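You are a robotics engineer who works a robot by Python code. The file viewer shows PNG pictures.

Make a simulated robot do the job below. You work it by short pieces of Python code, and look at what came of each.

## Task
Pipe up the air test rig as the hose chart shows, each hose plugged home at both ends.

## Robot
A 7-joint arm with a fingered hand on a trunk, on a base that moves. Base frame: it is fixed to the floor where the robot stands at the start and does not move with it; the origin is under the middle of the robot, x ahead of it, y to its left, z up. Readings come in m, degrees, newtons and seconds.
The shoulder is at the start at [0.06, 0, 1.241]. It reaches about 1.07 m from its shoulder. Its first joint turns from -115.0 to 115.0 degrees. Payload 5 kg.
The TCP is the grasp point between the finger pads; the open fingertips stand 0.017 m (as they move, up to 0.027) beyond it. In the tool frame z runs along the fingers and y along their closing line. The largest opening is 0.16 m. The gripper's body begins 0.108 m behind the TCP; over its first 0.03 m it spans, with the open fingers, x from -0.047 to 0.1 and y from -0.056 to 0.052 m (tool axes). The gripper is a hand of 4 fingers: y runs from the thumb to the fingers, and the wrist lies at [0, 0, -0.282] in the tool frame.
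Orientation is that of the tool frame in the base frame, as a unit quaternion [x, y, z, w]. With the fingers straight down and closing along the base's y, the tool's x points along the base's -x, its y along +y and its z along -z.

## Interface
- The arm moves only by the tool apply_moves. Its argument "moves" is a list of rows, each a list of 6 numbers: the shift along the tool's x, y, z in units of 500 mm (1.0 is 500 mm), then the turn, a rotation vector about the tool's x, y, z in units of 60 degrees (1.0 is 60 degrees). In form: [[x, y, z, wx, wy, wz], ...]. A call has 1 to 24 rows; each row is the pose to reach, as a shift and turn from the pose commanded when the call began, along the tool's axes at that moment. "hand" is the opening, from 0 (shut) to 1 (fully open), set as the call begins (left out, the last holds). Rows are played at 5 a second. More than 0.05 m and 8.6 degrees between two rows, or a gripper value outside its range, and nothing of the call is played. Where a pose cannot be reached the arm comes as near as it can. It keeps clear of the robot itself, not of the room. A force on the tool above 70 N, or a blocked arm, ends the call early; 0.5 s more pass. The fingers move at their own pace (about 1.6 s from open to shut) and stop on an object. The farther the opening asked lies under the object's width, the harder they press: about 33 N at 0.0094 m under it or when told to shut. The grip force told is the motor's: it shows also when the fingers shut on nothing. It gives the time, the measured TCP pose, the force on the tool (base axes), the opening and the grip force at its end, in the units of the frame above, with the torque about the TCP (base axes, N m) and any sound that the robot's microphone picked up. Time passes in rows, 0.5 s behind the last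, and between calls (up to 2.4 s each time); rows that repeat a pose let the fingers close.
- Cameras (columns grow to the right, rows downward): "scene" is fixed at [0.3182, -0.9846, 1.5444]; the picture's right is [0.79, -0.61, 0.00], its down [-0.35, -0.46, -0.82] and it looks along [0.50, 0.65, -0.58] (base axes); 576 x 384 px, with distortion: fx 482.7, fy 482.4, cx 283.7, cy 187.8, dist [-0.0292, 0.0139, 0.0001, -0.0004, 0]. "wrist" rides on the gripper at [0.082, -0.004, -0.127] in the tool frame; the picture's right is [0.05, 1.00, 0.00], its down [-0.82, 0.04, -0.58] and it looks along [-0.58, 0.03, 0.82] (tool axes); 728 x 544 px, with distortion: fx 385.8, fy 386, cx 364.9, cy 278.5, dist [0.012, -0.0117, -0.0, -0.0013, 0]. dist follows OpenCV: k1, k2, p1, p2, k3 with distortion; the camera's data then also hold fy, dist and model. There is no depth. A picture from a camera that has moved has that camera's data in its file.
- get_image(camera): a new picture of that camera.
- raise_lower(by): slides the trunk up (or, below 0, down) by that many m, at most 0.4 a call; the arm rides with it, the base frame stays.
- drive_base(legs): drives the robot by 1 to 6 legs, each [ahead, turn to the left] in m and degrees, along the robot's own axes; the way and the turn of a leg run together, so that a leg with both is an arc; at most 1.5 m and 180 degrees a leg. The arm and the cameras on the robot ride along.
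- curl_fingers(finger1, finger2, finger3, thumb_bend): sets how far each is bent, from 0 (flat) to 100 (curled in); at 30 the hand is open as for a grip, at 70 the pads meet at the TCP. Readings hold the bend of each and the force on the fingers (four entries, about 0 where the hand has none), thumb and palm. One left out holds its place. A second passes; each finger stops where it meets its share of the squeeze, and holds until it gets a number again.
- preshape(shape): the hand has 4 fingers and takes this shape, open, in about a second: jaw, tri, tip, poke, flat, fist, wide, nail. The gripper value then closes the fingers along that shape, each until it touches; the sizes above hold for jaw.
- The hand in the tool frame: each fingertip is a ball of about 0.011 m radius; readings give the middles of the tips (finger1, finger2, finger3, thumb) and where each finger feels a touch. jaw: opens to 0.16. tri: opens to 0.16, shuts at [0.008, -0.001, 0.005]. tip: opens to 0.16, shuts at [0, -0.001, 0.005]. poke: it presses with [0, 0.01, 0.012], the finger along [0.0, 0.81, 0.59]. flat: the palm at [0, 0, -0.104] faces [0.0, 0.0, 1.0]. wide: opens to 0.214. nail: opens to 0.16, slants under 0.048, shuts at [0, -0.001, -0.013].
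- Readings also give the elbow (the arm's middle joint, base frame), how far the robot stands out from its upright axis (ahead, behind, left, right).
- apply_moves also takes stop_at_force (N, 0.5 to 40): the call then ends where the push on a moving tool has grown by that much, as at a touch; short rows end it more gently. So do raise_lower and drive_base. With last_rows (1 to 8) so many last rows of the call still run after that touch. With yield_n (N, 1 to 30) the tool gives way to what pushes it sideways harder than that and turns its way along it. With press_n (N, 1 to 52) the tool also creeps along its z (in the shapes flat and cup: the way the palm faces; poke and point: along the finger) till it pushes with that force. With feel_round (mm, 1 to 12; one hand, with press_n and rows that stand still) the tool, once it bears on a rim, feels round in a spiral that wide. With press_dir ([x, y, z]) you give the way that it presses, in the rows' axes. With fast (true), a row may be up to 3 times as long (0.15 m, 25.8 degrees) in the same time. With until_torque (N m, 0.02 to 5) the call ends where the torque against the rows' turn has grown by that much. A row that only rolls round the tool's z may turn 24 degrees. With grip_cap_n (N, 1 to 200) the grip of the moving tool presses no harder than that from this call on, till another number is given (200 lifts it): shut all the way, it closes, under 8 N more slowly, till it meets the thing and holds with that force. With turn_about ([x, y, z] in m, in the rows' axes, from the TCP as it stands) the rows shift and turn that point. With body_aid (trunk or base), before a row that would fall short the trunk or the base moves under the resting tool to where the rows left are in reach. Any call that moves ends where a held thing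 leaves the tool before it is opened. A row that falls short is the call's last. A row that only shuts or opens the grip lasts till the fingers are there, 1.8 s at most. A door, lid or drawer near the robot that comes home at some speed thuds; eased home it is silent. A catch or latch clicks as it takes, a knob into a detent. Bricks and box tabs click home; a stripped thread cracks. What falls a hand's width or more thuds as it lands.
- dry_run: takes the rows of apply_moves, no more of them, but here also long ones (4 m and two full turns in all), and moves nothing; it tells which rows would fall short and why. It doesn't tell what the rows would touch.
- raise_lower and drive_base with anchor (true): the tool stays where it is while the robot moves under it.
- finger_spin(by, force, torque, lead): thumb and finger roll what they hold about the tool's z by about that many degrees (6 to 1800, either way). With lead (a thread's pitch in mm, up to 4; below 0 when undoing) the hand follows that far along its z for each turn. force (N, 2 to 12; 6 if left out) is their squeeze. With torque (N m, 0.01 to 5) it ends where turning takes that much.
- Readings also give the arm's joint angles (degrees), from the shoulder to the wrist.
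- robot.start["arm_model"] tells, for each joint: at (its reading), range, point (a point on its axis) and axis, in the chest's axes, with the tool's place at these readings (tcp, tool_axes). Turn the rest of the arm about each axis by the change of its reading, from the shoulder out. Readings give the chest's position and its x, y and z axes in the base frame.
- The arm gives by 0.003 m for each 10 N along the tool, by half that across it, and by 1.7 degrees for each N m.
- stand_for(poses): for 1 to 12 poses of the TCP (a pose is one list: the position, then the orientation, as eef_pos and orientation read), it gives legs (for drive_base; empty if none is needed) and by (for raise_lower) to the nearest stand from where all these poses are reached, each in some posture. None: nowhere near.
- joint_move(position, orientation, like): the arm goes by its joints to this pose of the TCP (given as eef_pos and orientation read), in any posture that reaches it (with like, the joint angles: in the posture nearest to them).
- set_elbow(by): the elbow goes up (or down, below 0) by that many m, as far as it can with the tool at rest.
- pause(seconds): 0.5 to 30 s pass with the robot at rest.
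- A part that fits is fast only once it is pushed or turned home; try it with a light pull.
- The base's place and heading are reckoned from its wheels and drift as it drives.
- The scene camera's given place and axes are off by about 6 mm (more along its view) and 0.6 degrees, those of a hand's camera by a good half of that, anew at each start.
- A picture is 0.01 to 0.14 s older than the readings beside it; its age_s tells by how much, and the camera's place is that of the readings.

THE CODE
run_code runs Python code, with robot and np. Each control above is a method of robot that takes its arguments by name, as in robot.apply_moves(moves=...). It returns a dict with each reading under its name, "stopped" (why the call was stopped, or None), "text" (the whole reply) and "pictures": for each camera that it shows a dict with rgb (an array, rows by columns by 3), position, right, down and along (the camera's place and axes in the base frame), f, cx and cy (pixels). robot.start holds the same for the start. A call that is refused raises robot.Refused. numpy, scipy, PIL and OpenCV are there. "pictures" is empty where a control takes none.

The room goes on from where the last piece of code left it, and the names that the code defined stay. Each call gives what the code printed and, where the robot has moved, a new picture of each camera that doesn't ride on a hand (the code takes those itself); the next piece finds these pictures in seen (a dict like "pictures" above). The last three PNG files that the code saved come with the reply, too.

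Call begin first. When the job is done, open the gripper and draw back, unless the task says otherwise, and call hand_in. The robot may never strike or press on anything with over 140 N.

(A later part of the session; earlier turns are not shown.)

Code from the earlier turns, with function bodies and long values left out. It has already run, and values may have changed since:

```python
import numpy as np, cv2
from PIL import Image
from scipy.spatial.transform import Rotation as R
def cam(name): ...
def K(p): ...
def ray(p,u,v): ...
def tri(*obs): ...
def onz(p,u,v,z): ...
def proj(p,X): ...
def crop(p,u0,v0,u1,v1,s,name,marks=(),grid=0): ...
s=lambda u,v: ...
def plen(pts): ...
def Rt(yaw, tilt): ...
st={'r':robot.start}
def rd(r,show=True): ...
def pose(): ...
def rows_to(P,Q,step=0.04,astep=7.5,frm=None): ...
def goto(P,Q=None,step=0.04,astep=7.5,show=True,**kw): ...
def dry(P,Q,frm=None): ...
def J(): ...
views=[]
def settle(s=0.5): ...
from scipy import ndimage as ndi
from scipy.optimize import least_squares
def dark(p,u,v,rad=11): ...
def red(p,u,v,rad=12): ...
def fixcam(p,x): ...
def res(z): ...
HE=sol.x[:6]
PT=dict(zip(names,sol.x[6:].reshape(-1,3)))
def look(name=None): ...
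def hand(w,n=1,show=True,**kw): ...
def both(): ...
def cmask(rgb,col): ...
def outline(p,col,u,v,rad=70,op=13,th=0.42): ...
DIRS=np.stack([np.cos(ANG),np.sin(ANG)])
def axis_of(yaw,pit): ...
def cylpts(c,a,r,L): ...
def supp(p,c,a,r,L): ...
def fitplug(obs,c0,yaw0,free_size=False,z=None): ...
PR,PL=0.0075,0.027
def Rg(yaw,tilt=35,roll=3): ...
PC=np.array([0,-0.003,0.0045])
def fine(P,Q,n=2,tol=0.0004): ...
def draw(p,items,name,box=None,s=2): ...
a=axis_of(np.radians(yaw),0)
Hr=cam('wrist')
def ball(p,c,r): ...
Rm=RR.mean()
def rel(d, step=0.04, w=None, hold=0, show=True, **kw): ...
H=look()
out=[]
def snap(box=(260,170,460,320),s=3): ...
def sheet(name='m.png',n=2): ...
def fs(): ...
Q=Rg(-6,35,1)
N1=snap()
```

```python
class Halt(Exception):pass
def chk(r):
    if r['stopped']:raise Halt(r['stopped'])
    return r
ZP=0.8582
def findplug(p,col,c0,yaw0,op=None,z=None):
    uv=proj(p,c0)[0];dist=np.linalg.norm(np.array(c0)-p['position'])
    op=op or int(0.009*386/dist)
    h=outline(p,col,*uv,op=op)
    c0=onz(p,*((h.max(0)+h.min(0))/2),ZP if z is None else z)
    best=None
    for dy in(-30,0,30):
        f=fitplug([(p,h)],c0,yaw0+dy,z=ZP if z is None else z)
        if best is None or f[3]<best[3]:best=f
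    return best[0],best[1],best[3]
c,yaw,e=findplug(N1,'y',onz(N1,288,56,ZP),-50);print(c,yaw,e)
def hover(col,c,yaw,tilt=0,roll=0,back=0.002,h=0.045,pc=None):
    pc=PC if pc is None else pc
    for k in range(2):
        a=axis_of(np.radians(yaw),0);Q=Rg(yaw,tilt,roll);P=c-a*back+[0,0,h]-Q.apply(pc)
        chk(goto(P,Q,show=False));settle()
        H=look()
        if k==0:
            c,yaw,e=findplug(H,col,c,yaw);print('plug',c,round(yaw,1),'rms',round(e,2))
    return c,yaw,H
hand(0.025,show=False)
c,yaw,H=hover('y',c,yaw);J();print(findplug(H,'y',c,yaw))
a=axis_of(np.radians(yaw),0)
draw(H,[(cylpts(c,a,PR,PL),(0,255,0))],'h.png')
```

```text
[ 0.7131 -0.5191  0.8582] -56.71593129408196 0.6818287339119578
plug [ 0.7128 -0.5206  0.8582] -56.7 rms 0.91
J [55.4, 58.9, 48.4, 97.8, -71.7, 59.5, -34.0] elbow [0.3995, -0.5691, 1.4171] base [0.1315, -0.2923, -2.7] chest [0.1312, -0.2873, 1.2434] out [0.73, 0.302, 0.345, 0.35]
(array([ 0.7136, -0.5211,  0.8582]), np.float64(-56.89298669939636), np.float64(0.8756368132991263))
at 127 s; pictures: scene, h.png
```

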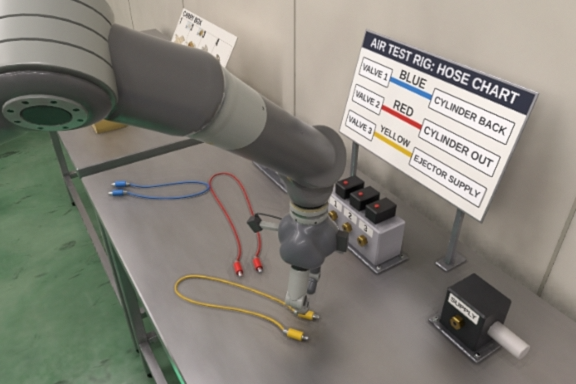

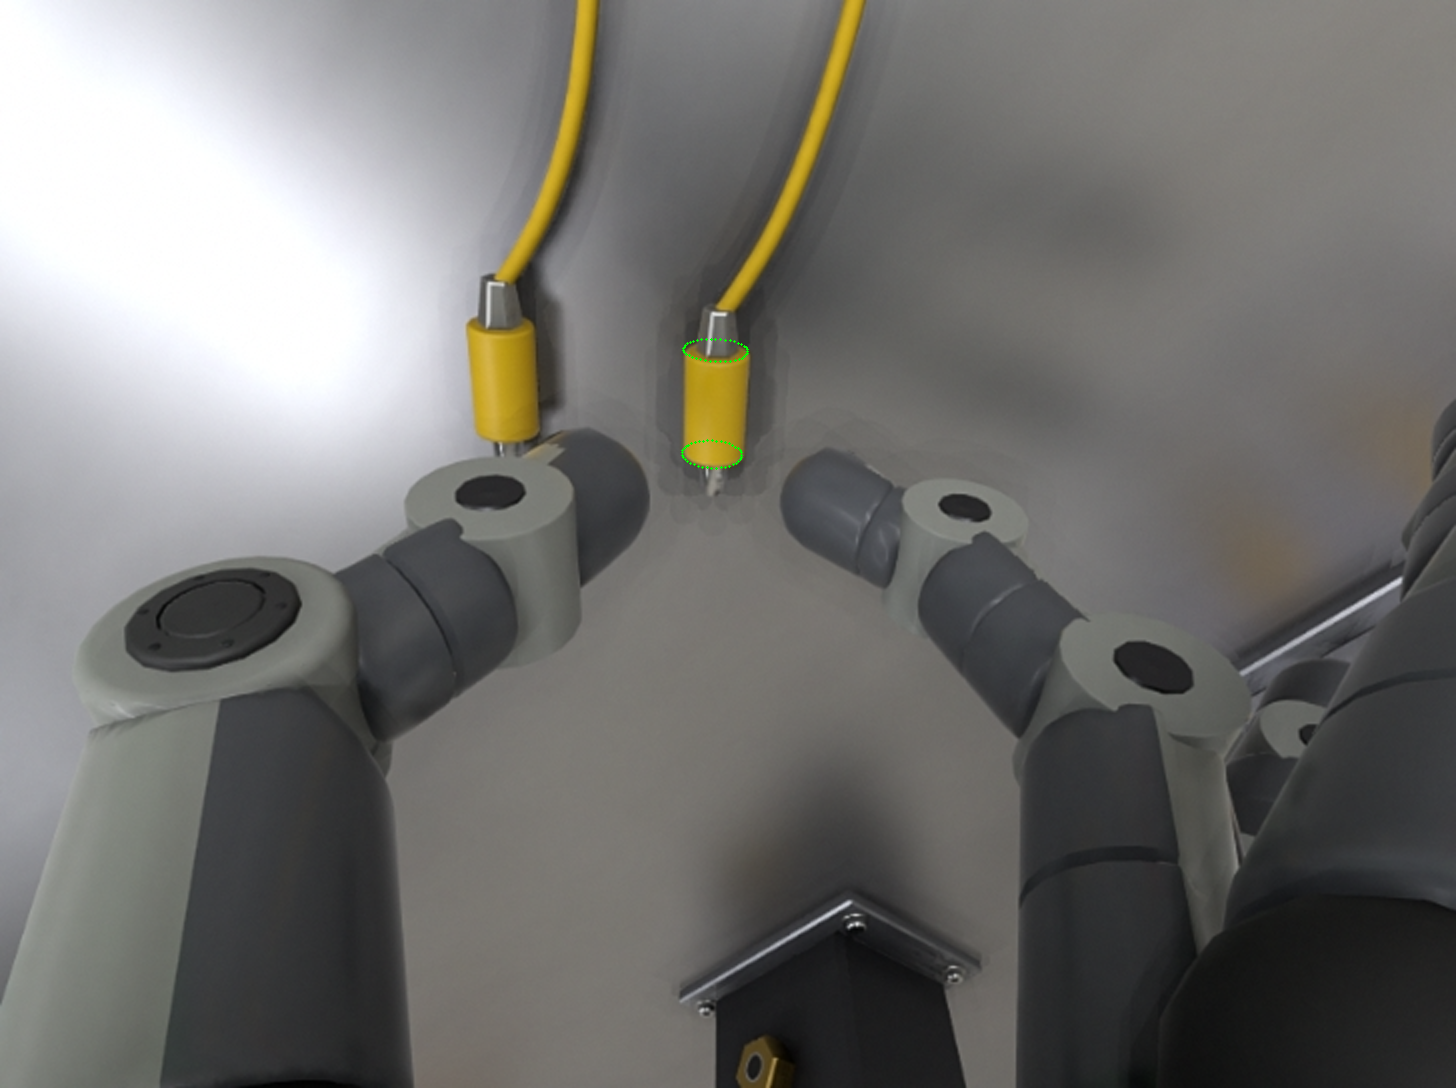

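```python
chk(rel([0,0,-0.030],step=0.012,stop_at_force=4))
r=rel([0,0,-0.018],step=0.001,stop_at_force=3);fs();snap()
hand(0.0,n=3,grip_cap_n=8);settle();fs();snap()
hand(0.0,n=3,grip_cap_n=40);settle();fs();snap()
sheet()
```

```text
t 128.8 p [0.7159, -0.5184, 0.8785] F [0.1, 0.4, -0.7] T [0.02, -0.02, -0.03] w 0.0248 ff 0.1 stop None ["joints allow a turn about the tool's z of: [300.0, -140.0]"]
t 131.8 p [0.7163, -0.5174, 0.8687] F [0.2, -0.5, 0.3] T [-0.02, -0.06, 0.0] w 0.0249 ff 0.0 stop stopped in row 12: the force on the tool changed by as much as was asked; the commanded pose now lies on the row's line, as far along as the tool got ['touch: [-, [-0.0009, 0.0219, 0.0191], -, -]', "joints allow a turn about the tool's z of: [300.0, -140.0]", "stopped in row 12: the force on the tool changed by as much as was asked; the commanded pose now lies on the row's line, as far along as the tool got"]
   w 0.0249 ff 0.0 [0.0, 0.6, 0.0, 0.0, 0.2, 0.0] bend [2.0, 64.0, 1.0, 63.0] tips [[0.0299, 0.1247, -0.015], [-0.0001, 0.0231, 0.0066], [-0.0297, 0.1251, -0.0152], [0.0007, -0.0251, 0.0039]] touch [None, [-0.0009, 0.0219, 0.0191], None, None]
t 132.9 p [0.7163, -0.5173, 0.8688] F [-0.9, 1.1, 1.0] T [0.01, 0.01, -0.02] w 0.0094 ff 8.4 stop None ['mean force: [-0.05, 0.31, 1.37]', 'touch: [-, [0.0005, 0.0054, 0.0084], -, [0.0002, -0.0107, 0.011]]', "joints allow a turn about the tool's z of: [300.0, -140.0]"]
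  tips [[0.0307, 0.1244, -0.0137], [-0.0002, 0.0135, 0.0057], [-0.0302, 0.1238, -0.0145], [0.0, -0.0184, 0.0038]] bend [2.0, 68.0, 2.0, 67.0] ff [0.0, 2.8, 0.1, 0.1, 4.3, 0.1]
   w 0.01 ff 8.5 [0.0, 6.1, 0.0, 0.0, 6.1, 0.1] bend [13.0, 69.0, 16.0, 67.0] tips [[0.0291, 0.1119, -0.0047], [-0.0002, 0.0135, 0.0057], [-0.0298, 0.1057, 0.0006], [0.0007, -0.0168, 0.0046]] touch [None, [0.0003, 0.006, 0.0079], None, [-0.0002, -0.0075, 0.0085]]
t 134.5 p [0.7164, -0.5173, 0.8686] F [-0.3, -0.4, -0.5] T [-0.01, 0.0, -0.02] w 0.0085 ff 33.2 stop None ['mean force: [-0.05, -0.07, 0.45]', 'touch: [-, [-0.0001, 0.0063, 0.0073], -, [-0.001, -0.008, 0.008]]', "joints allow a turn about the tool's z of: [300.0, -140.0]"]
  tips [[0.0299, 0.0945, 0.0046], [0.0003, 0.0119, 0.0052], [-0.0305, 0.1062, -0.0012], [0.0001, -0.0161, 0.0028]] bend [26.0, 70.0, 17.0, 68.0] ff [0.0, 26.2, 0.1, 0.0, 24.6, 0.0]
   w 0.0085 ff 33.1 [0.0, 26.1, 0.1, 0.1, 24.6, 0.0] bend [27.0, 70.0, 22.0, 68.0] tips [[0.0306, 0.0944, 0.0035], [0.0003, 0.0119, 0.0052], [-0.0297, 0.1014, 0.0021], [0.0001, -0.0161, 0.0028]] touch [None, [-0.0004, 0.0056, 0.0082], None, [-0.0002, -0.0075, 0.0089]]
at 135 s; pictures: scene, m.png
```

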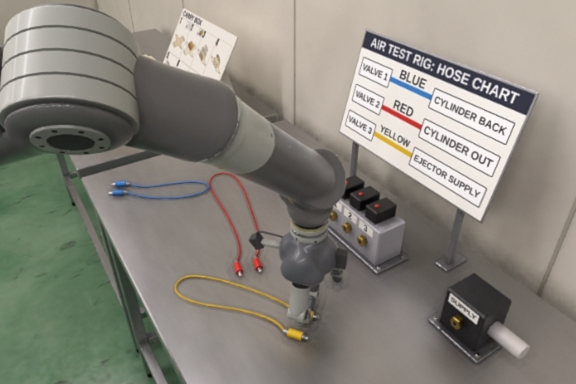

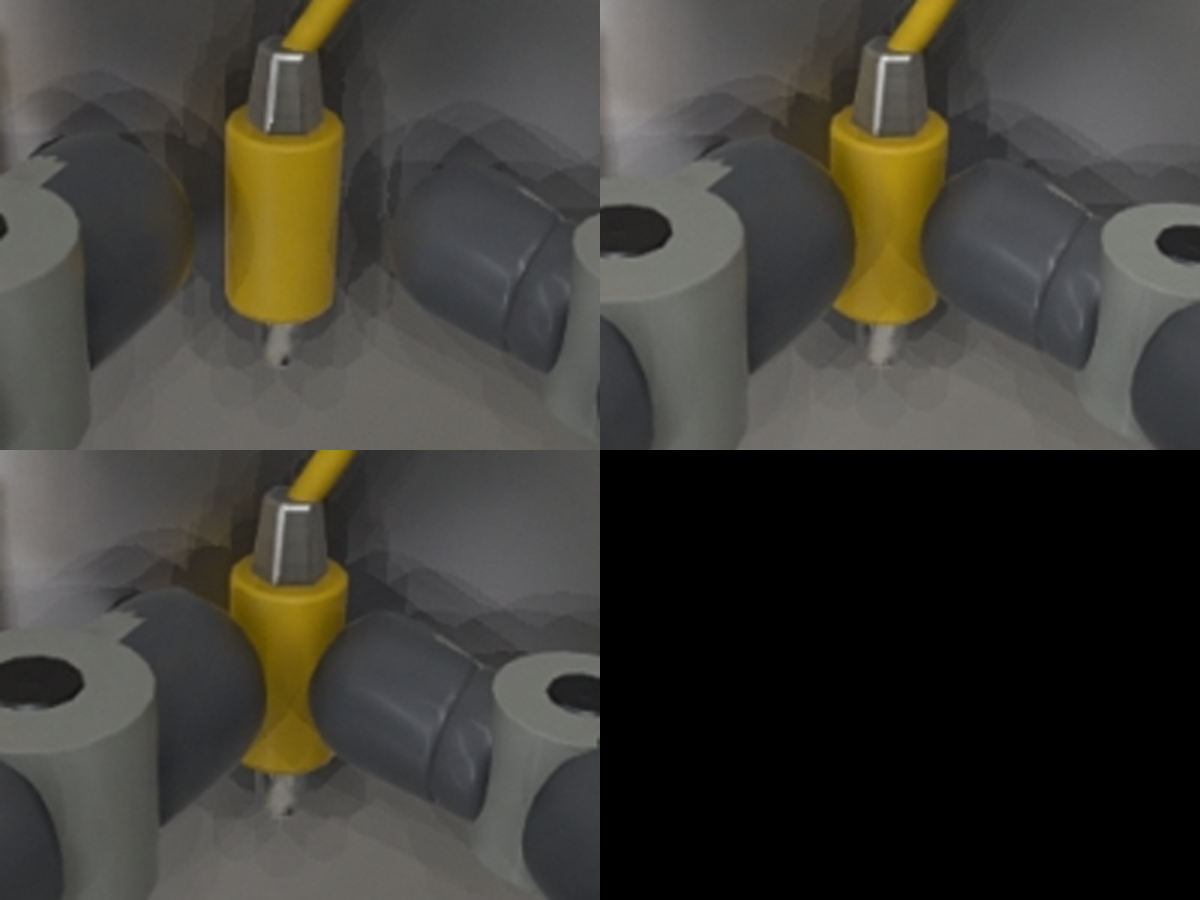

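```python
chk(rel([0,0,0.004],step=0.002,hold=2));settle(1.5);fs();snap()
zz=0.8686+0.004
chk(goto([0.745,-0.49,zz],Rg(-30,0,0),step=0.01,astep=4));settle();fs();snap()
chk(goto([0.775,-0.46,zz],Rg(-6,0,0),step=0.01,astep=4));settle();fs();snap()
r=rd(robot.curl_fingers(finger1=0,finger3=0));settle();fs();H=snap()
sheet();J()
```

```text
t 136.0 p [0.7152, -0.5164, 0.8721] F [0.1, -0.2, -0.2] T [0.01, -0.02, 0.01] w 0.0085 ff 32.8 stop None ['mean force: [-0.43, -0.29, -0.47]', 'touch: [-, [0.0004, 0.006, 0.0082], -, [-0.0004, -0.0077, 0.008]]', "joints allow a turn about the tool's z of: [300.0, -140.0]"]
   w 0.0085 ff 33.3 [0.1, 26.1, 0.0, 0.0, 24.5, 0.1] bend [27.0, 70.0, 26.0, 68.0] tips [[0.0306, 0.0944, 0.0035], [0.0003, 0.0119, 0.0052], [-0.0297, 0.0955, 0.004], [0.0001, -0.0161, 0.0028]] touch [None, [0.0001, 0.0063, 0.0084], None, [0.0002, -0.008, 0.0079]]
t 139.4 p [0.7438, -0.4902, 0.8728] F [-0.1, 0.6, 0.0] T [-0.01, 0.02, -0.01] w 0.0085 ff 32.4 stop None ['touch: [-, [0.0, 0.0062, 0.0084], -, [0.0002, -0.0079, 0.0079]]', "joints allow a turn about the tool's z of: [320.0, -110.0]"]
   w 0.0085 ff 33.3 [0.0, 25.9, 0.0, 0.0, 24.1, 0.1] bend [27.0, 70.0, 26.0, 68.0] tips [[0.0306, 0.0944, 0.0035], [0.0003, 0.0119, 0.0052], [-0.0297, 0.0955, 0.004], [0.0001, -0.0161, 0.0028]] touch [None, [-0.0002, 0.0064, 0.0077], None, [0.0006, -0.008, 0.0086]]
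t 141.4 p [0.7763, -0.4605, 0.8741] F [0.1, -0.4, 0.2] T [0.0, 0.0, -0.02] w 0.0087 ff 33.0 stop None ['touch: [-, [0.0002, 0.0063, 0.0077], -, [-0.0002, -0.0086, 0.0075]]', "joints allow a turn about the tool's z of: [340.0, -90.0]"]
   w 0.0086 ff 33.2 [0.0, 26.2, 0.0, 0.1, 24.3, 0.0] bend [27.0, 70.0, 27.0, 68.0] tips [[0.0306, 0.0944, 0.0035], [0.0003, 0.0119, 0.0052], [-0.0304, 0.0931, 0.0054], [0.0, -0.0156, 0.0029]] touch [None, [0.0, 0.0061, 0.0079], None, [-0.0004, -0.0063, 0.0081]]
t 142.8 p [0.7762, -0.4608, 0.8739] F [0.1, 0.6, -0.1] T [0.0, 0.01, -0.01] w 0.1276 ff 24.2 stop None ['mean force: [-0.06, 0.04, -0.41]', 'touch: [-, [0.0, 0.0058, 0.0078], -, [0.0, -0.0071, 0.0083]]']
   w 0.1292 ff 24.6 [0.0, 25.5, 0.0, 0.0, 23.7, 0.0] bend [1.0, 69.0, 1.0, 68.0] tips [[0.0295, 0.1251, -0.0154], [-0.0003, 0.0129, 0.0058], [-0.0303, 0.125, -0.0153], [0.0, -0.0156, 0.0029]] touch [None, [0.0, 0.0062, 0.0079], None, [-0.0001, -0.0067, 0.0082]]
J [46.1, 67.2, 49.3, 88.2, -76.9, 63.4, -80.4] elbow [0.4533, -0.5455, 1.3696] base [0.1315, -0.2923, -2.7] chest [0.1333, -0.2878, 1.2448] out [0.711, 0.302, 0.345, 0.345]
at 143 s; pictures: scene, m.png
```

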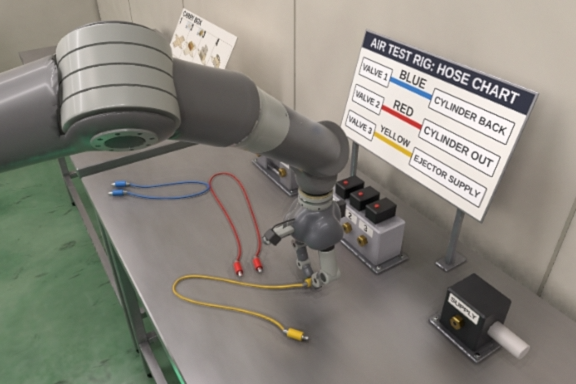

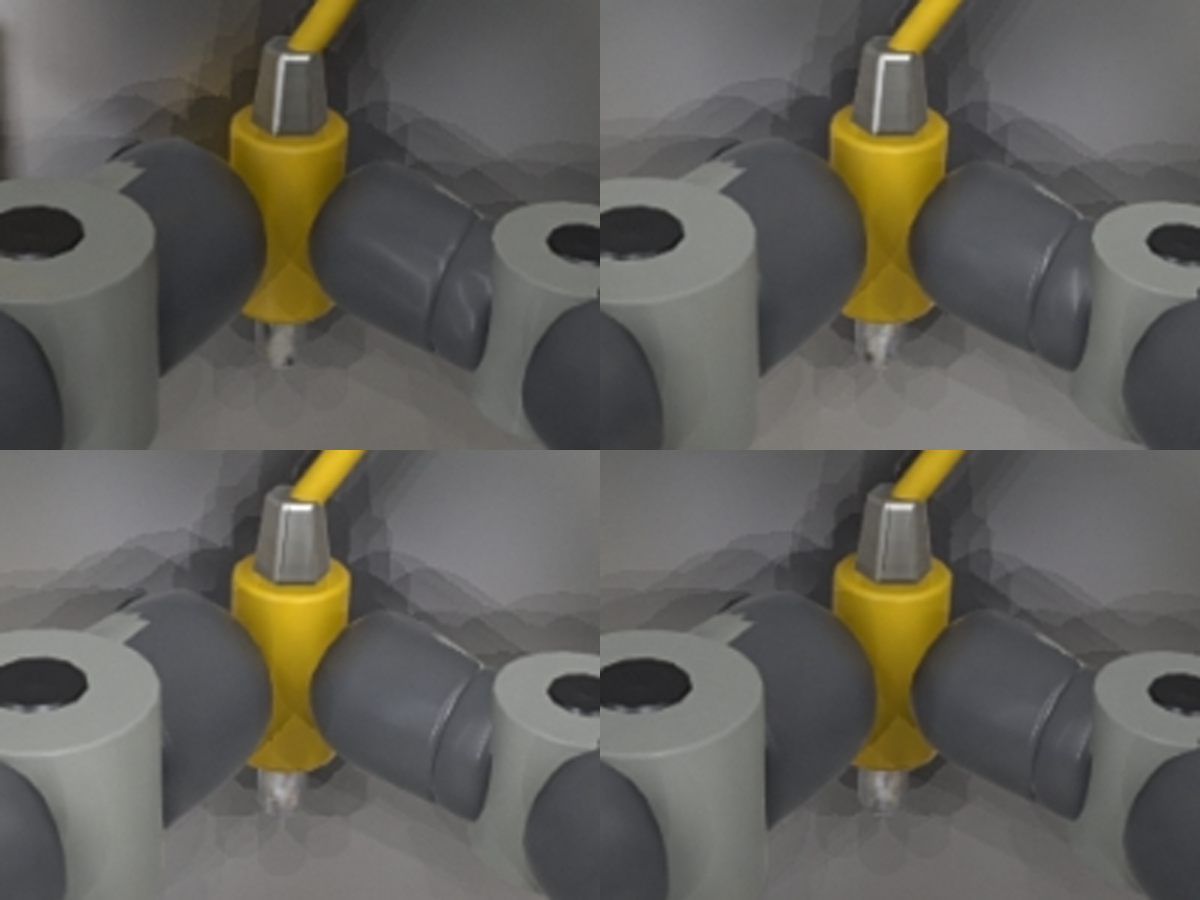

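```python
V=[fixcam(v,HE) for v in views]
YAW=-5.6;n_=axis_of(np.radians(YAW),0);l_=np.array([-n_[1],n_[0],0])
def loc(X,port='v2'):d=X-PT[port];return np.array([d@n_,d@l_,d[2]])
print('sol2 front top',loc(tri((V[4],366,359),(V[0],373,344),(V[1],371,409))[0]))
print('sol2 front top R',loc(tri((V[4],422,360),(V[0],422,345),(V[1],430,411))[0]))
print('block top front R',loc(tri((V[4],524,321),(V[0],517,313),(V[1],551,356))[0]))
print('block top front L',loc(tri((V[4],258,315),(V[0],279,303),(V[1],249,347))[0]))
print('cyl top front R',loc(tri((V[6],563,352),(V[7],527,381),(V[8],531,324))[0],'out'))
print('cyl top front L',loc(tri((V[6],304,345),(V[7],318,331),(V[8],290,355))[0],'back'))
print('ej top front L/R',loc(tri((V[9],323,342),(V[10],340,347),(V[11],313,319))[0],'sup'),loc(tri((V[9],455,346),(V[10],443,320),(V[11],433,335))[0],'sup'))
print('chart low corner',loc(tri((V[6],284,449),(V[7],230,473),(V[8],317,482))[0],'v1'))
print('rod plate',loc(tri((V[6],216,261),(V[7],228,246),(V[8],227,309))[0],'v1'))
for n,ro in[('v3',38),('sup',0),('out',0),('back',22),('v2',15)]:
    Q=Rg(YAW,0,ro);print(n);dry(PT[n]-n_*0.012-Q.apply([0,-0.001,0.0115]),Q)
```

```text
sol2 front top [ 0.0238 -0.0186  0.0718]
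sol2 front top R [0.0234 0.0159 0.072 ]
block top front R [0.0149 0.0881 0.0434]
block top front L [ 0.0157 -0.0891  0.0421]
cyl top front R [0.0139 0.0225 0.043 ]
cyl top front L [ 0.0158 -0.0237  0.042 ]
ej top front L/R [ 0.0269 -0.044   0.0377] [0.0127 0.0386 0.0436]
chart low corner [0.1409 0.1643 0.0963]
rod plate [ 0.0229  0.1175 -0.0189]
v3
every row is in reach
fingertips at the last pose, as now bent (base frame): [[0.861, -0.381, 1.0], [0.884, -0.459, 0.914], [0.921, -0.388, 1.001], [0.882, -0.483, 0.899]]
sup
would fall short: row 2 (row 2: the arm is stretched; short by 0.018 m and 0.0 degrees; no clear posture reaches the last pose from here; it does with the base 0.1 m ahead and 0.0 to the left; it does with the tool turned by [-12.0, -10.0, 0.0] degrees about the base axes; with body_aid the robot looks for a place from which the rows are in reach)
fingertips at the last pose, as now bent (base frame): [[0.846, -0.587, 0.926], [0.866, -0.702, 0.905], [0.906, -0.593, 0.928], [0.863, -0.73, 0.908]]
out
every row is in reach
fingertips at the last pose, as now bent (base frame): [[0.907, 0.092, 0.929], [0.926, -0.023, 0.908], [0.966, 0.086, 0.93], [0.923, -0.051, 0.911]]
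back
every row is in reach
fingertips at the last pose, as now bent (base frame): [[0.894, -0.048, 0.973], [0.915, -0.146, 0.912], [0.953, -0.054, 0.974], [0.912, -0.173, 0.904]]
v2
every row is in reach
fingertips at the last pose, as now bent (base frame): [[0.869, -0.3, 0.96], [0.89, -0.405, 0.911], [0.929, -0.306, 0.961], [0.887, -0.432, 0.906]]
at 143 s; pictures: scene
```

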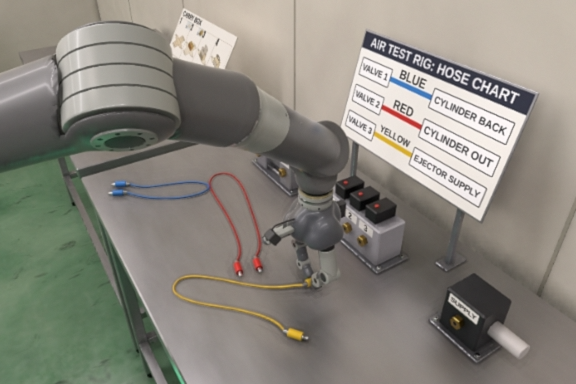

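```python
Mm=Rm.as_matrix()
CT=fixcam({**{k:Hr[k] for k in('f','fy','cx','cy','dist')},'position':np.array([0.0822,-0.0045,-0.1271]),'right':Mm[:,0],'down':Mm[:,1],'along':Mm[:,2]},HE)
def inhand(p,col,zt=0.011,name=None):
    # sleeve centre and axis in the tool frame, from the rear and front ends and the free side edges
    m=cmask(p['rgb'],col);s=4
    u0,v0,u1,v1=325,180,392,305
    mm=cv2.resize(m[v0:v1,u0:u1],None,fx=s,fy=s,interpolation=cv2.INTER_CUBIC)>0.5
    mm=cv2.morphologyEx(mm.astype(np.uint8),cv2.MORPH_OPEN,np.ones((5,5),np.uint8))
    lab,n=ndi.label(mm);k=np.bincount(lab.ravel())[1:].argmax()+1
    h=cv2.convexHull(np.argwhere(lab==k)[:,::-1].astype(np.int32))[:,0];h=(h+.5)/s-.5+[u0,v0]
    def f(x):return supp(CT,np.array([x[0],x[1],zt]),axis_of(np.pi+x[2],0),PR,PL)-(h@DIRS).max(0)
    so=least_squares(f,[0,-0.003,0],x_scale=[.001,.001,.03],loss='soft_l1',f_scale=0.7)
    c=np.array([so.x[0],so.x[1],zt]);a=axis_of(np.pi+so.x[2],0)
    if name:
        q=dict(CT);q['rgb']=p['rgb'];draw(q,[(cylpts(c,a,PR,PL),(0,255,0)),(cylpts(c+a*(PL/2+0.0055),a,0.0035,0.011),(255,0,255))],name,box=(310,170,410,310),s=7)
    print('in hand',c,'yaw',round(np.degrees(so.x[2]),1),'rms',np.sqrt((so.fun**2).mean()).round(2))
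    return c,a
ct,at=inhand(H,'y',name='i.png')
NL=PL/2+0.011
def stand(port,gap,roll,ct,at,dl=0,dz=0):
    Q=Rg(YAW,0,roll)*R.from_euler('z',-np.arctan2(-at[1],-at[0]))
    return PT[port]-n_*gap+l_*dl+[0,0,dz]-Q.apply(ct+at*NL),Q
chk(rel([0,0,0.03],step=0.01))
P,Q=stand('v3',0.05,33,ct,at);chk(goto(P+[0,0,0.005],Q,step=0.02,astep=5))
P,Q=stand('v3',0.02,33,ct,at);chk(goto(P,Q,step=0.01,stop_at_force=4));fine(P,Q,1);fs();J()
H=look();draw(H,[(np.array([PT['v3'],PT['v2']]),(0,255,0))],'h.png')
```

```text
in hand [-0.0009 -0.0023  0.011 ] yaw 0.0 rms 2.12
t 144.3 p [0.7774, -0.4608, 0.9039] F [-0.5, 0.3, -0.5] T [-0.01, 0.01, 0.0] w 0.1291 ff 24.6 stop None ['touch: [-, [-0.0002, 0.0062, 0.0082], -, [0.0003, -0.0073, 0.0083]]', "joints allow a turn about the tool's z of: [350.0, -90.0]"]
t 146.1 p [0.8192, -0.4654, 0.9176] F [0.8, 0.5, 0.4] T [-0.01, -0.01, 0.01] w 0.1288 ff 23.3 stop None ['touch: [-, [-0.0001, 0.0054, 0.0099], -, [-0.0003, -0.007, 0.0083]]', "joints allow a turn about the tool's z of: [360.0, -50.0]"]
t 147.8 p [0.851, -0.4672, 0.9093] F [0.1, -0.1, -0.3] T [0.02, 0.0, 0.01] w 0.1288 ff 23.8 stop None ['touch: [-, [0.0006, 0.0066, 0.0088], -, [-0.0014, -0.0072, 0.0084]]', "joints allow a turn about the tool's z of: [340.0, -50.0]"]
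   w 0.1288 ff 23.1 [0.0, 23.7, 0.0, 0.0, 23.3, 0.0] bend [1.0, 70.0, 1.0, 68.0] tips [[0.0295, 0.1251, -0.0154], [-0.0001, 0.0121, 0.0066], [-0.0303, 0.125, -0.0153], [-0.0004, -0.0133, 0.0019]] touch [None, [-0.0008, 0.0055, 0.0096], None, [-0.0003, -0.0073, 0.0079]]
J [49.1, 84.4, 62.9, 55.0, -59.5, 86.3, -122.1] elbow [0.4568, -0.5747, 1.2642] base [0.1315, -0.2923, -2.7] chest [0.1331, -0.2883, 1.2425] out [0.782, 0.302, 0.345, 0.371]
at 149 s; pictures: scene, i.png, h.png
```

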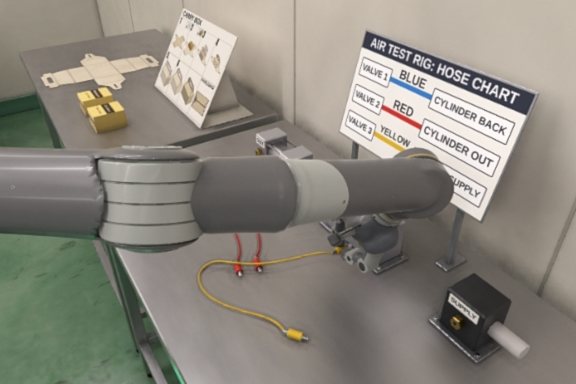

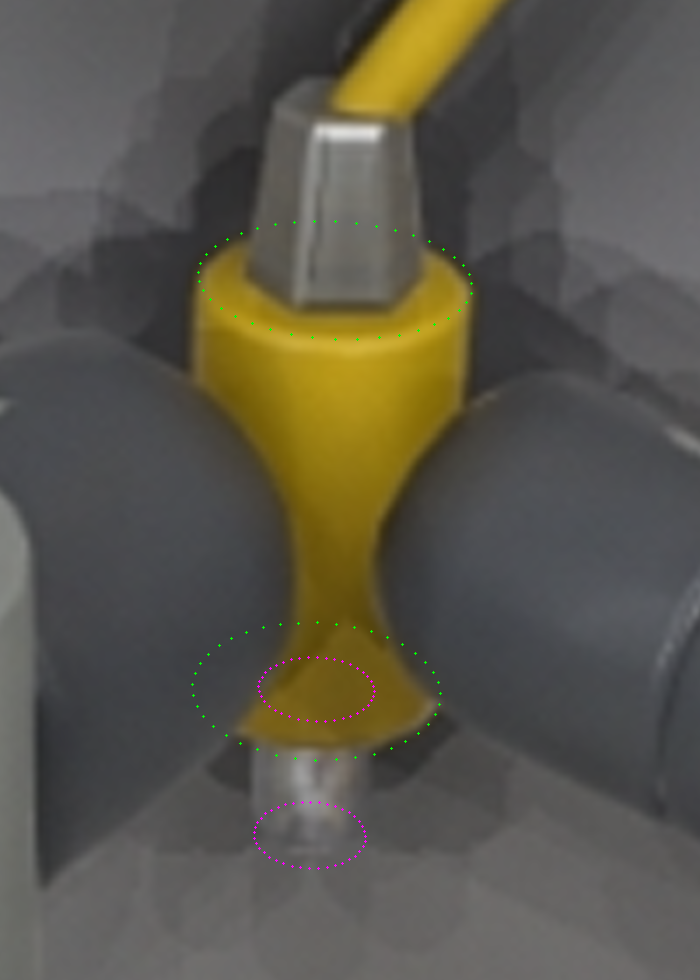

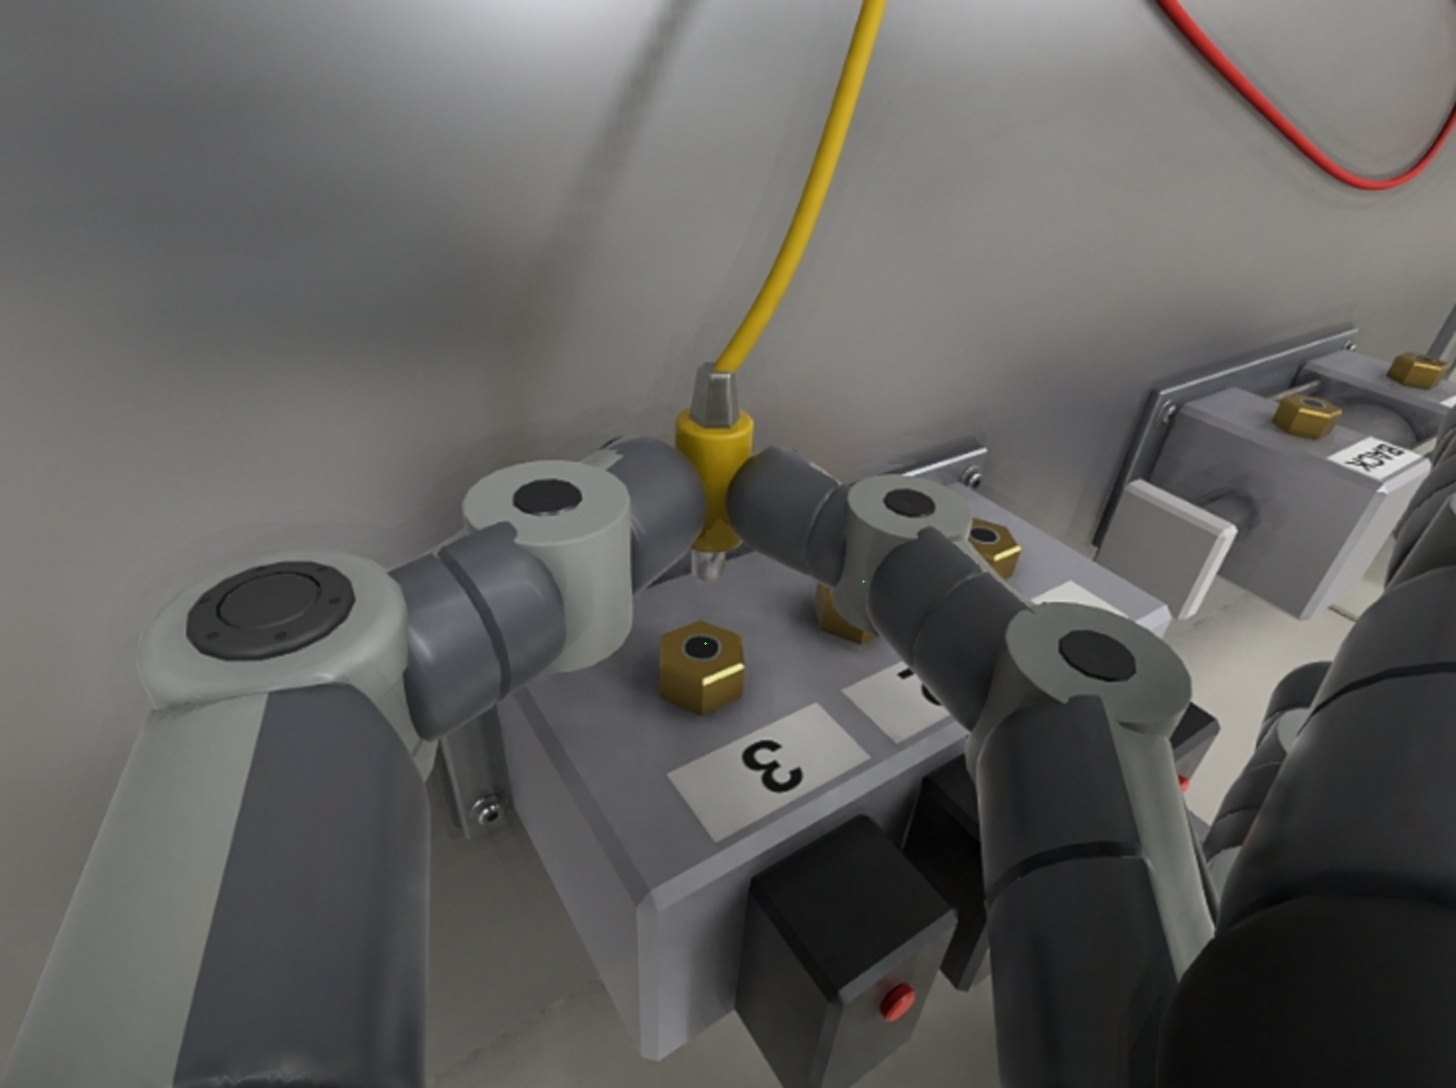

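```python
def tcp_from_cam(p):
    M=np.stack([p['right'],p['down'],p['along']],1);Mt=np.stack([CT['right'],CT['down'],CT['along']],1)
    q=R.from_matrix(M@Mt.T);return p['position']-q.apply(CT['position']),q
def hole_tool(p,port,show=True):
    uv=proj(p,PT[port])[0];c,area=dark(p,*uv,rad=14)
    p1,q1=p['tcp'];p2,q2=tcp_from_cam(p)
    X=(q1.inv().apply(PT[port]-p1)+q2.inv().apply(PT[port]-p2))/2
    o,d=ray(CT,*c);Xr=o+d*((X-o)@d)
    if show:print('hole px',np.round(c,1),'pred',uv.round(1),'tool pred',X,'on ray',Xr)
    return Xr
ct,at=inhand(H,'y',name='i.png');X=hole_tool(H,'v3')
print('tip',ct+at*NL)
snap(box=(300,170,420,350),s=5)
chk(rel(n_*0.012,step=0.004,stop_at_force=3));settle();fs()
H=snap(box=(300,170,420,350),s=5);X=hole_tool(H,'v3');ct,at=inhand(H,'y');sheet()
```

```text
in hand [-0.0011 -0.0023  0.011 ] yaw -0.7 rms 3.02
hole px [350.3 323.3] pred [352.3 321.1] tool pred [-0.0468 -0.0023  0.0141] on ray [-0.0477 -0.0031  0.0133]
tip [-0.0256 -0.002   0.011 ]
t 150.5 p [0.8608, -0.467, 0.9132] F [0.5, 0.5, -0.7] T [0.01, -0.03, -0.02] w 0.1288 ff 23.9 stop None ['touch: [-, [0.0005, 0.0063, 0.0092], -, [-0.0009, -0.0063, 0.0082]]', "joints allow a turn about the tool's z of: [330.0, -50.0]"]
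   w 0.1288 ff 23.5 [0.0, 23.6, 0.1, 0.0, 23.2, 0.0] bend [1.0, 70.0, 1.0, 68.0] tips [[0.0295, 0.1251, -0.0154], [-0.0001, 0.0121, 0.0066], [-0.0303, 0.125, -0.0153], [-0.0004, -0.0133, 0.0019]] touch [None, [-0.0002, 0.0062, 0.0086], None, [-0.0005, -0.0066, 0.0082]]
hole px [347.3 305.7] pred [348.5 302.5] tool pred [-0.0351 -0.0043  0.0123] on ray [-0.0357 -0.0049  0.0118]
in hand [-0.001  -0.0023  0.011 ] yaw -0.6 rms 3.0
at 151 s; pictures: scene, i.png, m.png
```

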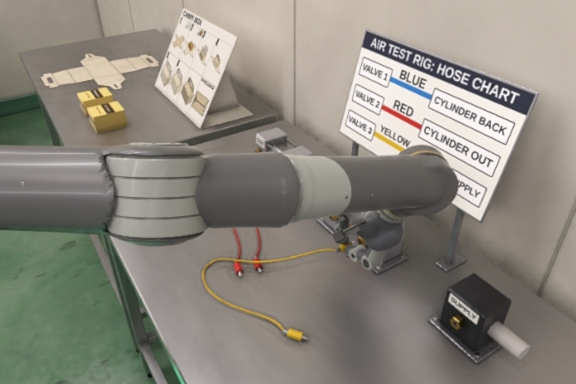

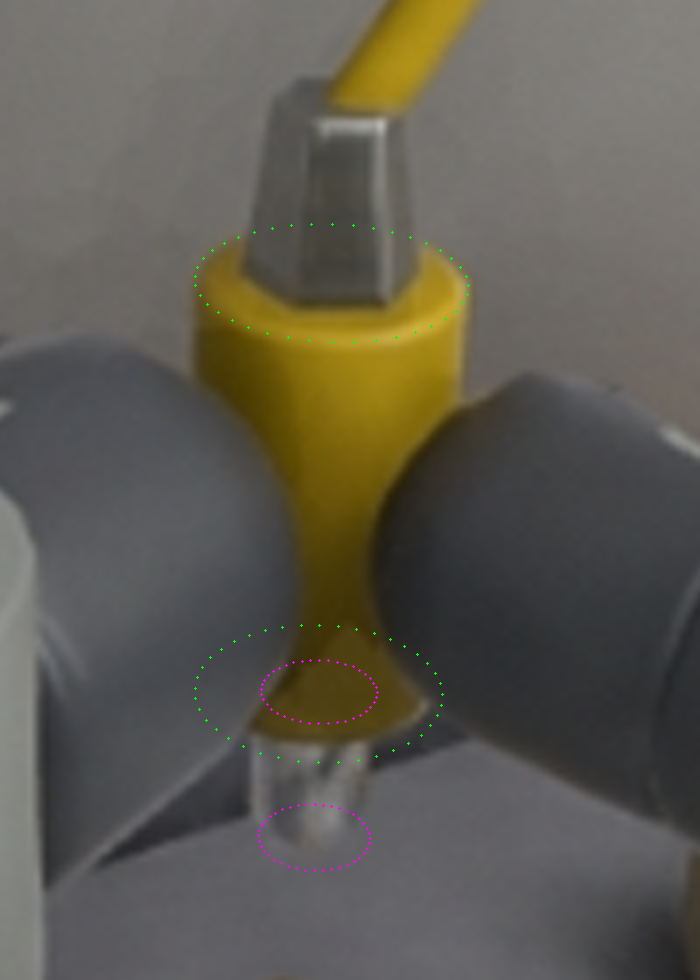

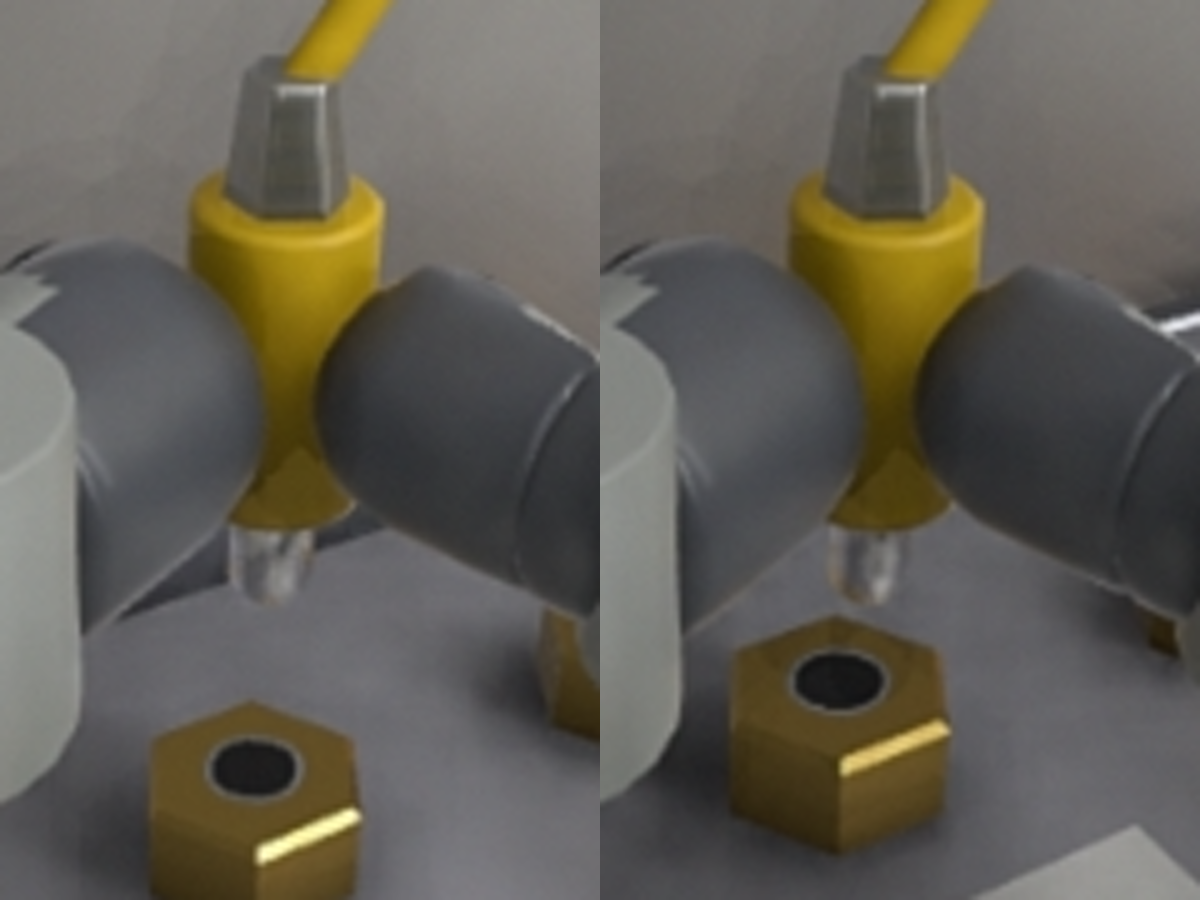

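```python
def relt(dt,**kw):return rel(pose()[1].apply(dt),**kw)
chk(relt([-0.004,-0.0026,0],step=0.004,stop_at_force=3));settle()
H=snap(box=(300,200,420,350),s=5);X=hole_tool(H,'v3')
def gap_now(port):
    p,q=pose();return (PT[port]-(p+q.apply(ct+at*NL)))@n_
r=rel(n_*0.012,step=0.001,stop_at_force=4);settle();fs();print(st['r']['text'].split('\n')[4],gap_now('v3'))
H=snap(box=(300,200,420,350),s=5);sheet()
```

```text
t 152.0 p [0.8651, -0.4701, 0.9127] F [1.0, -0.4, 0.2] T [0.02, -0.01, 0.04] w 0.1287 ff 23.1 stop None ['touch: [-, [-0.0004, 0.0058, 0.0097], -, [0.0006, -0.0069, 0.0083]]', "joints allow a turn about the tool's z of: [330.0, -50.0]"]
hole px [353.8 299.1] pred [354.3 296.6] tool pred [-0.0308 -0.0018  0.0124] on ray [-0.0317 -0.002   0.0117]
t 155.3 p [0.8752, -0.4717, 0.9132] F [-1.8, 1.0, -0.3] T [-0.01, 0.03, 0.0] w 0.1287 ff 23.0 stop stopped in row 11: the force on the tool changed by as much as was asked; the commanded pose now lies on the row's line, as far along as the tool got ['touch: [-, [0.0008, 0.0062, 0.0094], -, [-0.0003, -0.0075, 0.0079]]', "joints allow a turn about the tool's z of: [320.0, -40.0]", "stopped in row 11: the force on the tool changed by as much as was asked; the commanded pose now lies on the row's line, as far along as the tool got"]
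   w 0.1255 ff 0.0 [0.1, 0.0, 0.1, 0.0, 0.0, 0.1] bend [0.0, 72.0, 0.0, 69.0] tips [[0.031, 0.1258, -0.0156], [-0.0001, 0.0062, 0.0024], [-0.0297, 0.1261, -0.0162], [0.0002, -0.0097, 0.0011]] touch None
mean force: [-0.12, 0.11, 0.18] -0.005834973752040576
at 156 s; pictures: scene, m.png
```

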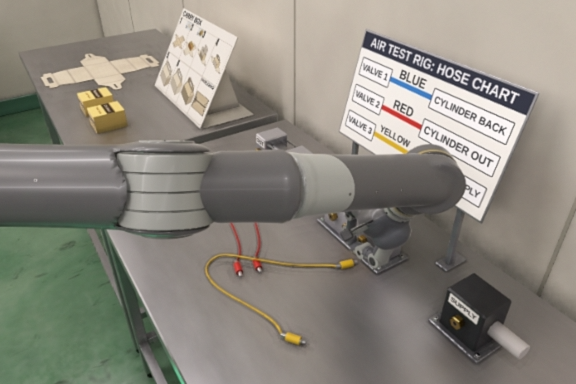

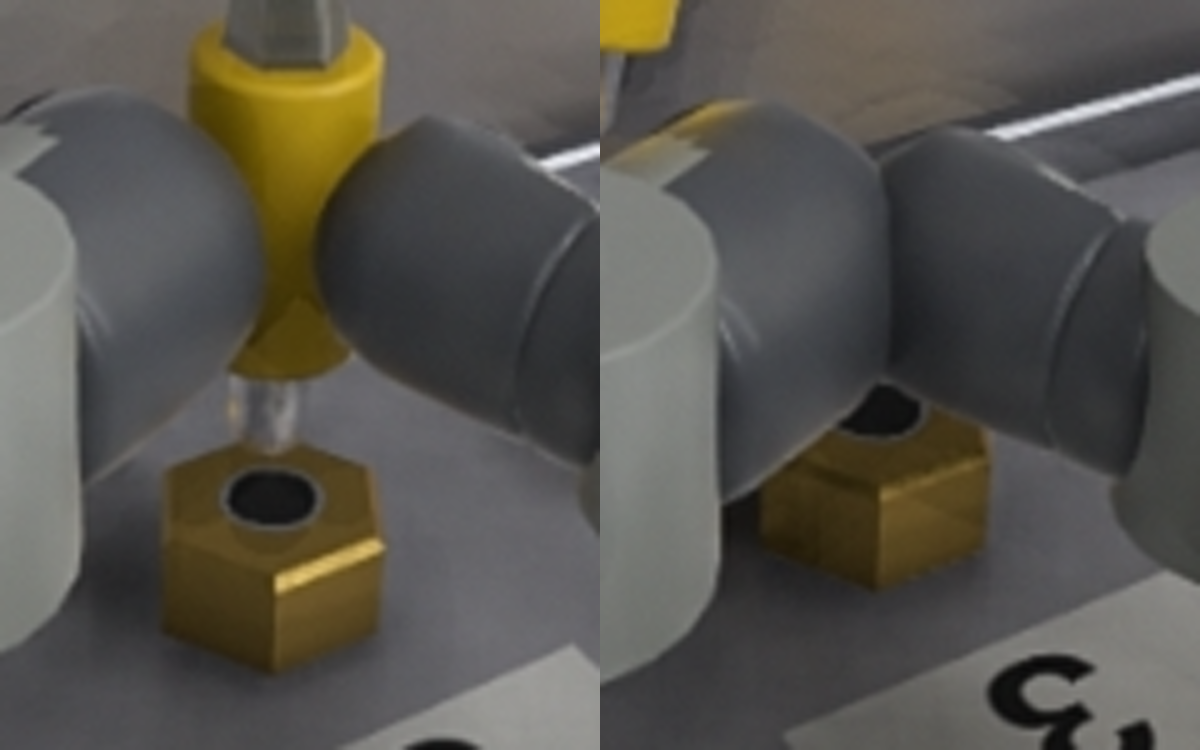

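```python
chk(rel(-n_*0.03+[0,0,0.02],step=0.01))
chk(goto([0.79,-0.47,0.95],Rg(YAW,0,0)))
rd(robot.preshape(shape='nail'));hand(0.03);settle()
H=look('w.png')
```

```text
t 157.7 p [0.8434, -0.4696, 0.9345] F [0.6, -0.3, 0.0] T [-0.01, -0.02, 0.0] w 0.1259 ff 0.0 stop None ["joints allow a turn about the tool's z of: [360.0, -50.0]"]
t 159.3 p [0.7903, -0.4688, 0.9483] F [-0.9, 0.2, -0.6] T [-0.01, -0.01, -0.01] w 0.126 ff 0.1 stop None ["joints allow a turn about the tool's z of: [360.0, -80.0]"]
t 160.2 p [0.7905, -0.4683, 0.9486] F [0.3, -0.2, 1.0] T [0.0, -0.03, -0.02] w 0.1578 ff 0.1 stop None []
t 163.3 p [0.7905, -0.4684, 0.9486] F [0.7, 0.4, -0.4] T [-0.01, 0.0, -0.02] w 0.0311 ff 0.0 stop None ['mean force: [-0.03, 0.01, -0.03]', "joints allow a turn about the tool's z of: [360.0, -80.0]"]
  tips [[0.0306, 0.1259, -0.0146], [0.0, 0.0258, -0.012], [-0.0295, 0.1249, -0.015], [0.001, -0.0276, -0.0149]] bend [1.0, 68.0, 2.0, 53.0] ff [0.0, 0.0, 0.0, 0.1, 0.1, 0.0]
at 164 s; pictures: scene, w.png
```

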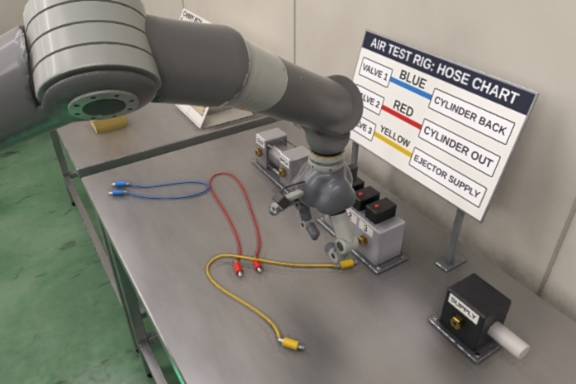

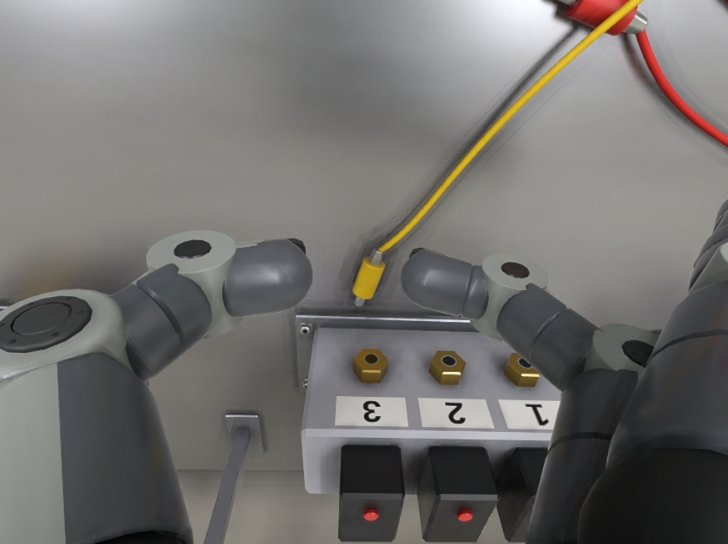

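```python
ZP=0.8575
c,yaw,e=findplug(H,'y',onz(H,369,278,ZP),-22);print(c,yaw,e,loc(c,'v3'))
print('plate',loc(onz(H,297,314,0.858),'v3'),loc(onz(H,460,320,0.858),'v3'),'face',loc(onz(H,460,333,0.858),'v3'))
```

```text
[ 0.8654 -0.469   0.8575] -19.259904905023227 1.0753997997636577 [-0.03   -0.004  -0.0444]
plate [ 0.0031 -0.0535 -0.0439] [ 0.0047  0.0669 -0.0439] face [ 0.0177  0.0694 -0.0439]
at 164 s; pictures: none, as the robot has not moved
```

```python
PN=np.array([0,-0.003,-0.013])
a=axis_of(np.radians(yaw),0);Q=Rg(-4,0,0)
P=c-a*0.007+[0,0,0.06]-Q.apply(PN)
chk(goto(P,Q,step=0.02,stop_at_force=4));settle();snap()
chk(rel([0,0,-0.04],step=0.01,stop_at_force=3.5));snap()
r=rel([0,0,-0.02],step=0.001,stop_at_force=3);settle();fs();print(st['r']['text'].split('\n')[4]);snap()
sheet()
```

```text
t 167.6 p [0.8596, -0.4644, 0.905] F [0.0, -0.3, 0.0] T [-0.05, -0.02, -0.02] w 0.0306 ff 0.0 stop None ["joints allow a turn about the tool's z of: [340.0, -70.0]"]
t 170.2 p [0.8586, -0.465, 0.8645] F [-0.5, -0.4, -0.3] T [0.0, -0.05, 0.06] w 0.0304 ff 0.0 stop None ['touch: [-, -, [-0.042, 0.1024, -0.0414], -]', "joints allow a turn about the tool's z of: [330.0, -80.0]"]
t 174.2 p [0.859, -0.4655, 0.8485] F [-0.4, 0.4, 1.5] T [0.0, -0.04, 0.1] w 0.0304 ff 0.1 stop stopped in row 18: the force on the tool changed by as much as was asked; the commanded pose now lies on the row's line, as far along as the tool got ['touch: [-, -, [-0.0403, 0.0944, -0.0491], -]', "joints allow a turn about the tool's z of: [330.0, -80.0]", "stopped in row 18: the force on the tool changed by as much as was asked; the commanded pose now lies on the row's line, as far along as the tool got"]
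   w 0.0305 ff 0.1 [0.0, 0.0, 1.3, 0.0, 0.2, 0.1] bend [1.0, 68.0, 3.0, 53.0] tips [[0.0306, 0.1259, -0.0146], [-0.0005, 0.0253, -0.0116], [-0.0306, 0.1214, -0.0117], [0.001, -0.0276, -0.0149]] touch [None, None, [-0.0416, 0.095, -0.0424], None]
mean force: [-0.58, 0.34, 0.38]
at 175 s; pictures: scene, m.png
```

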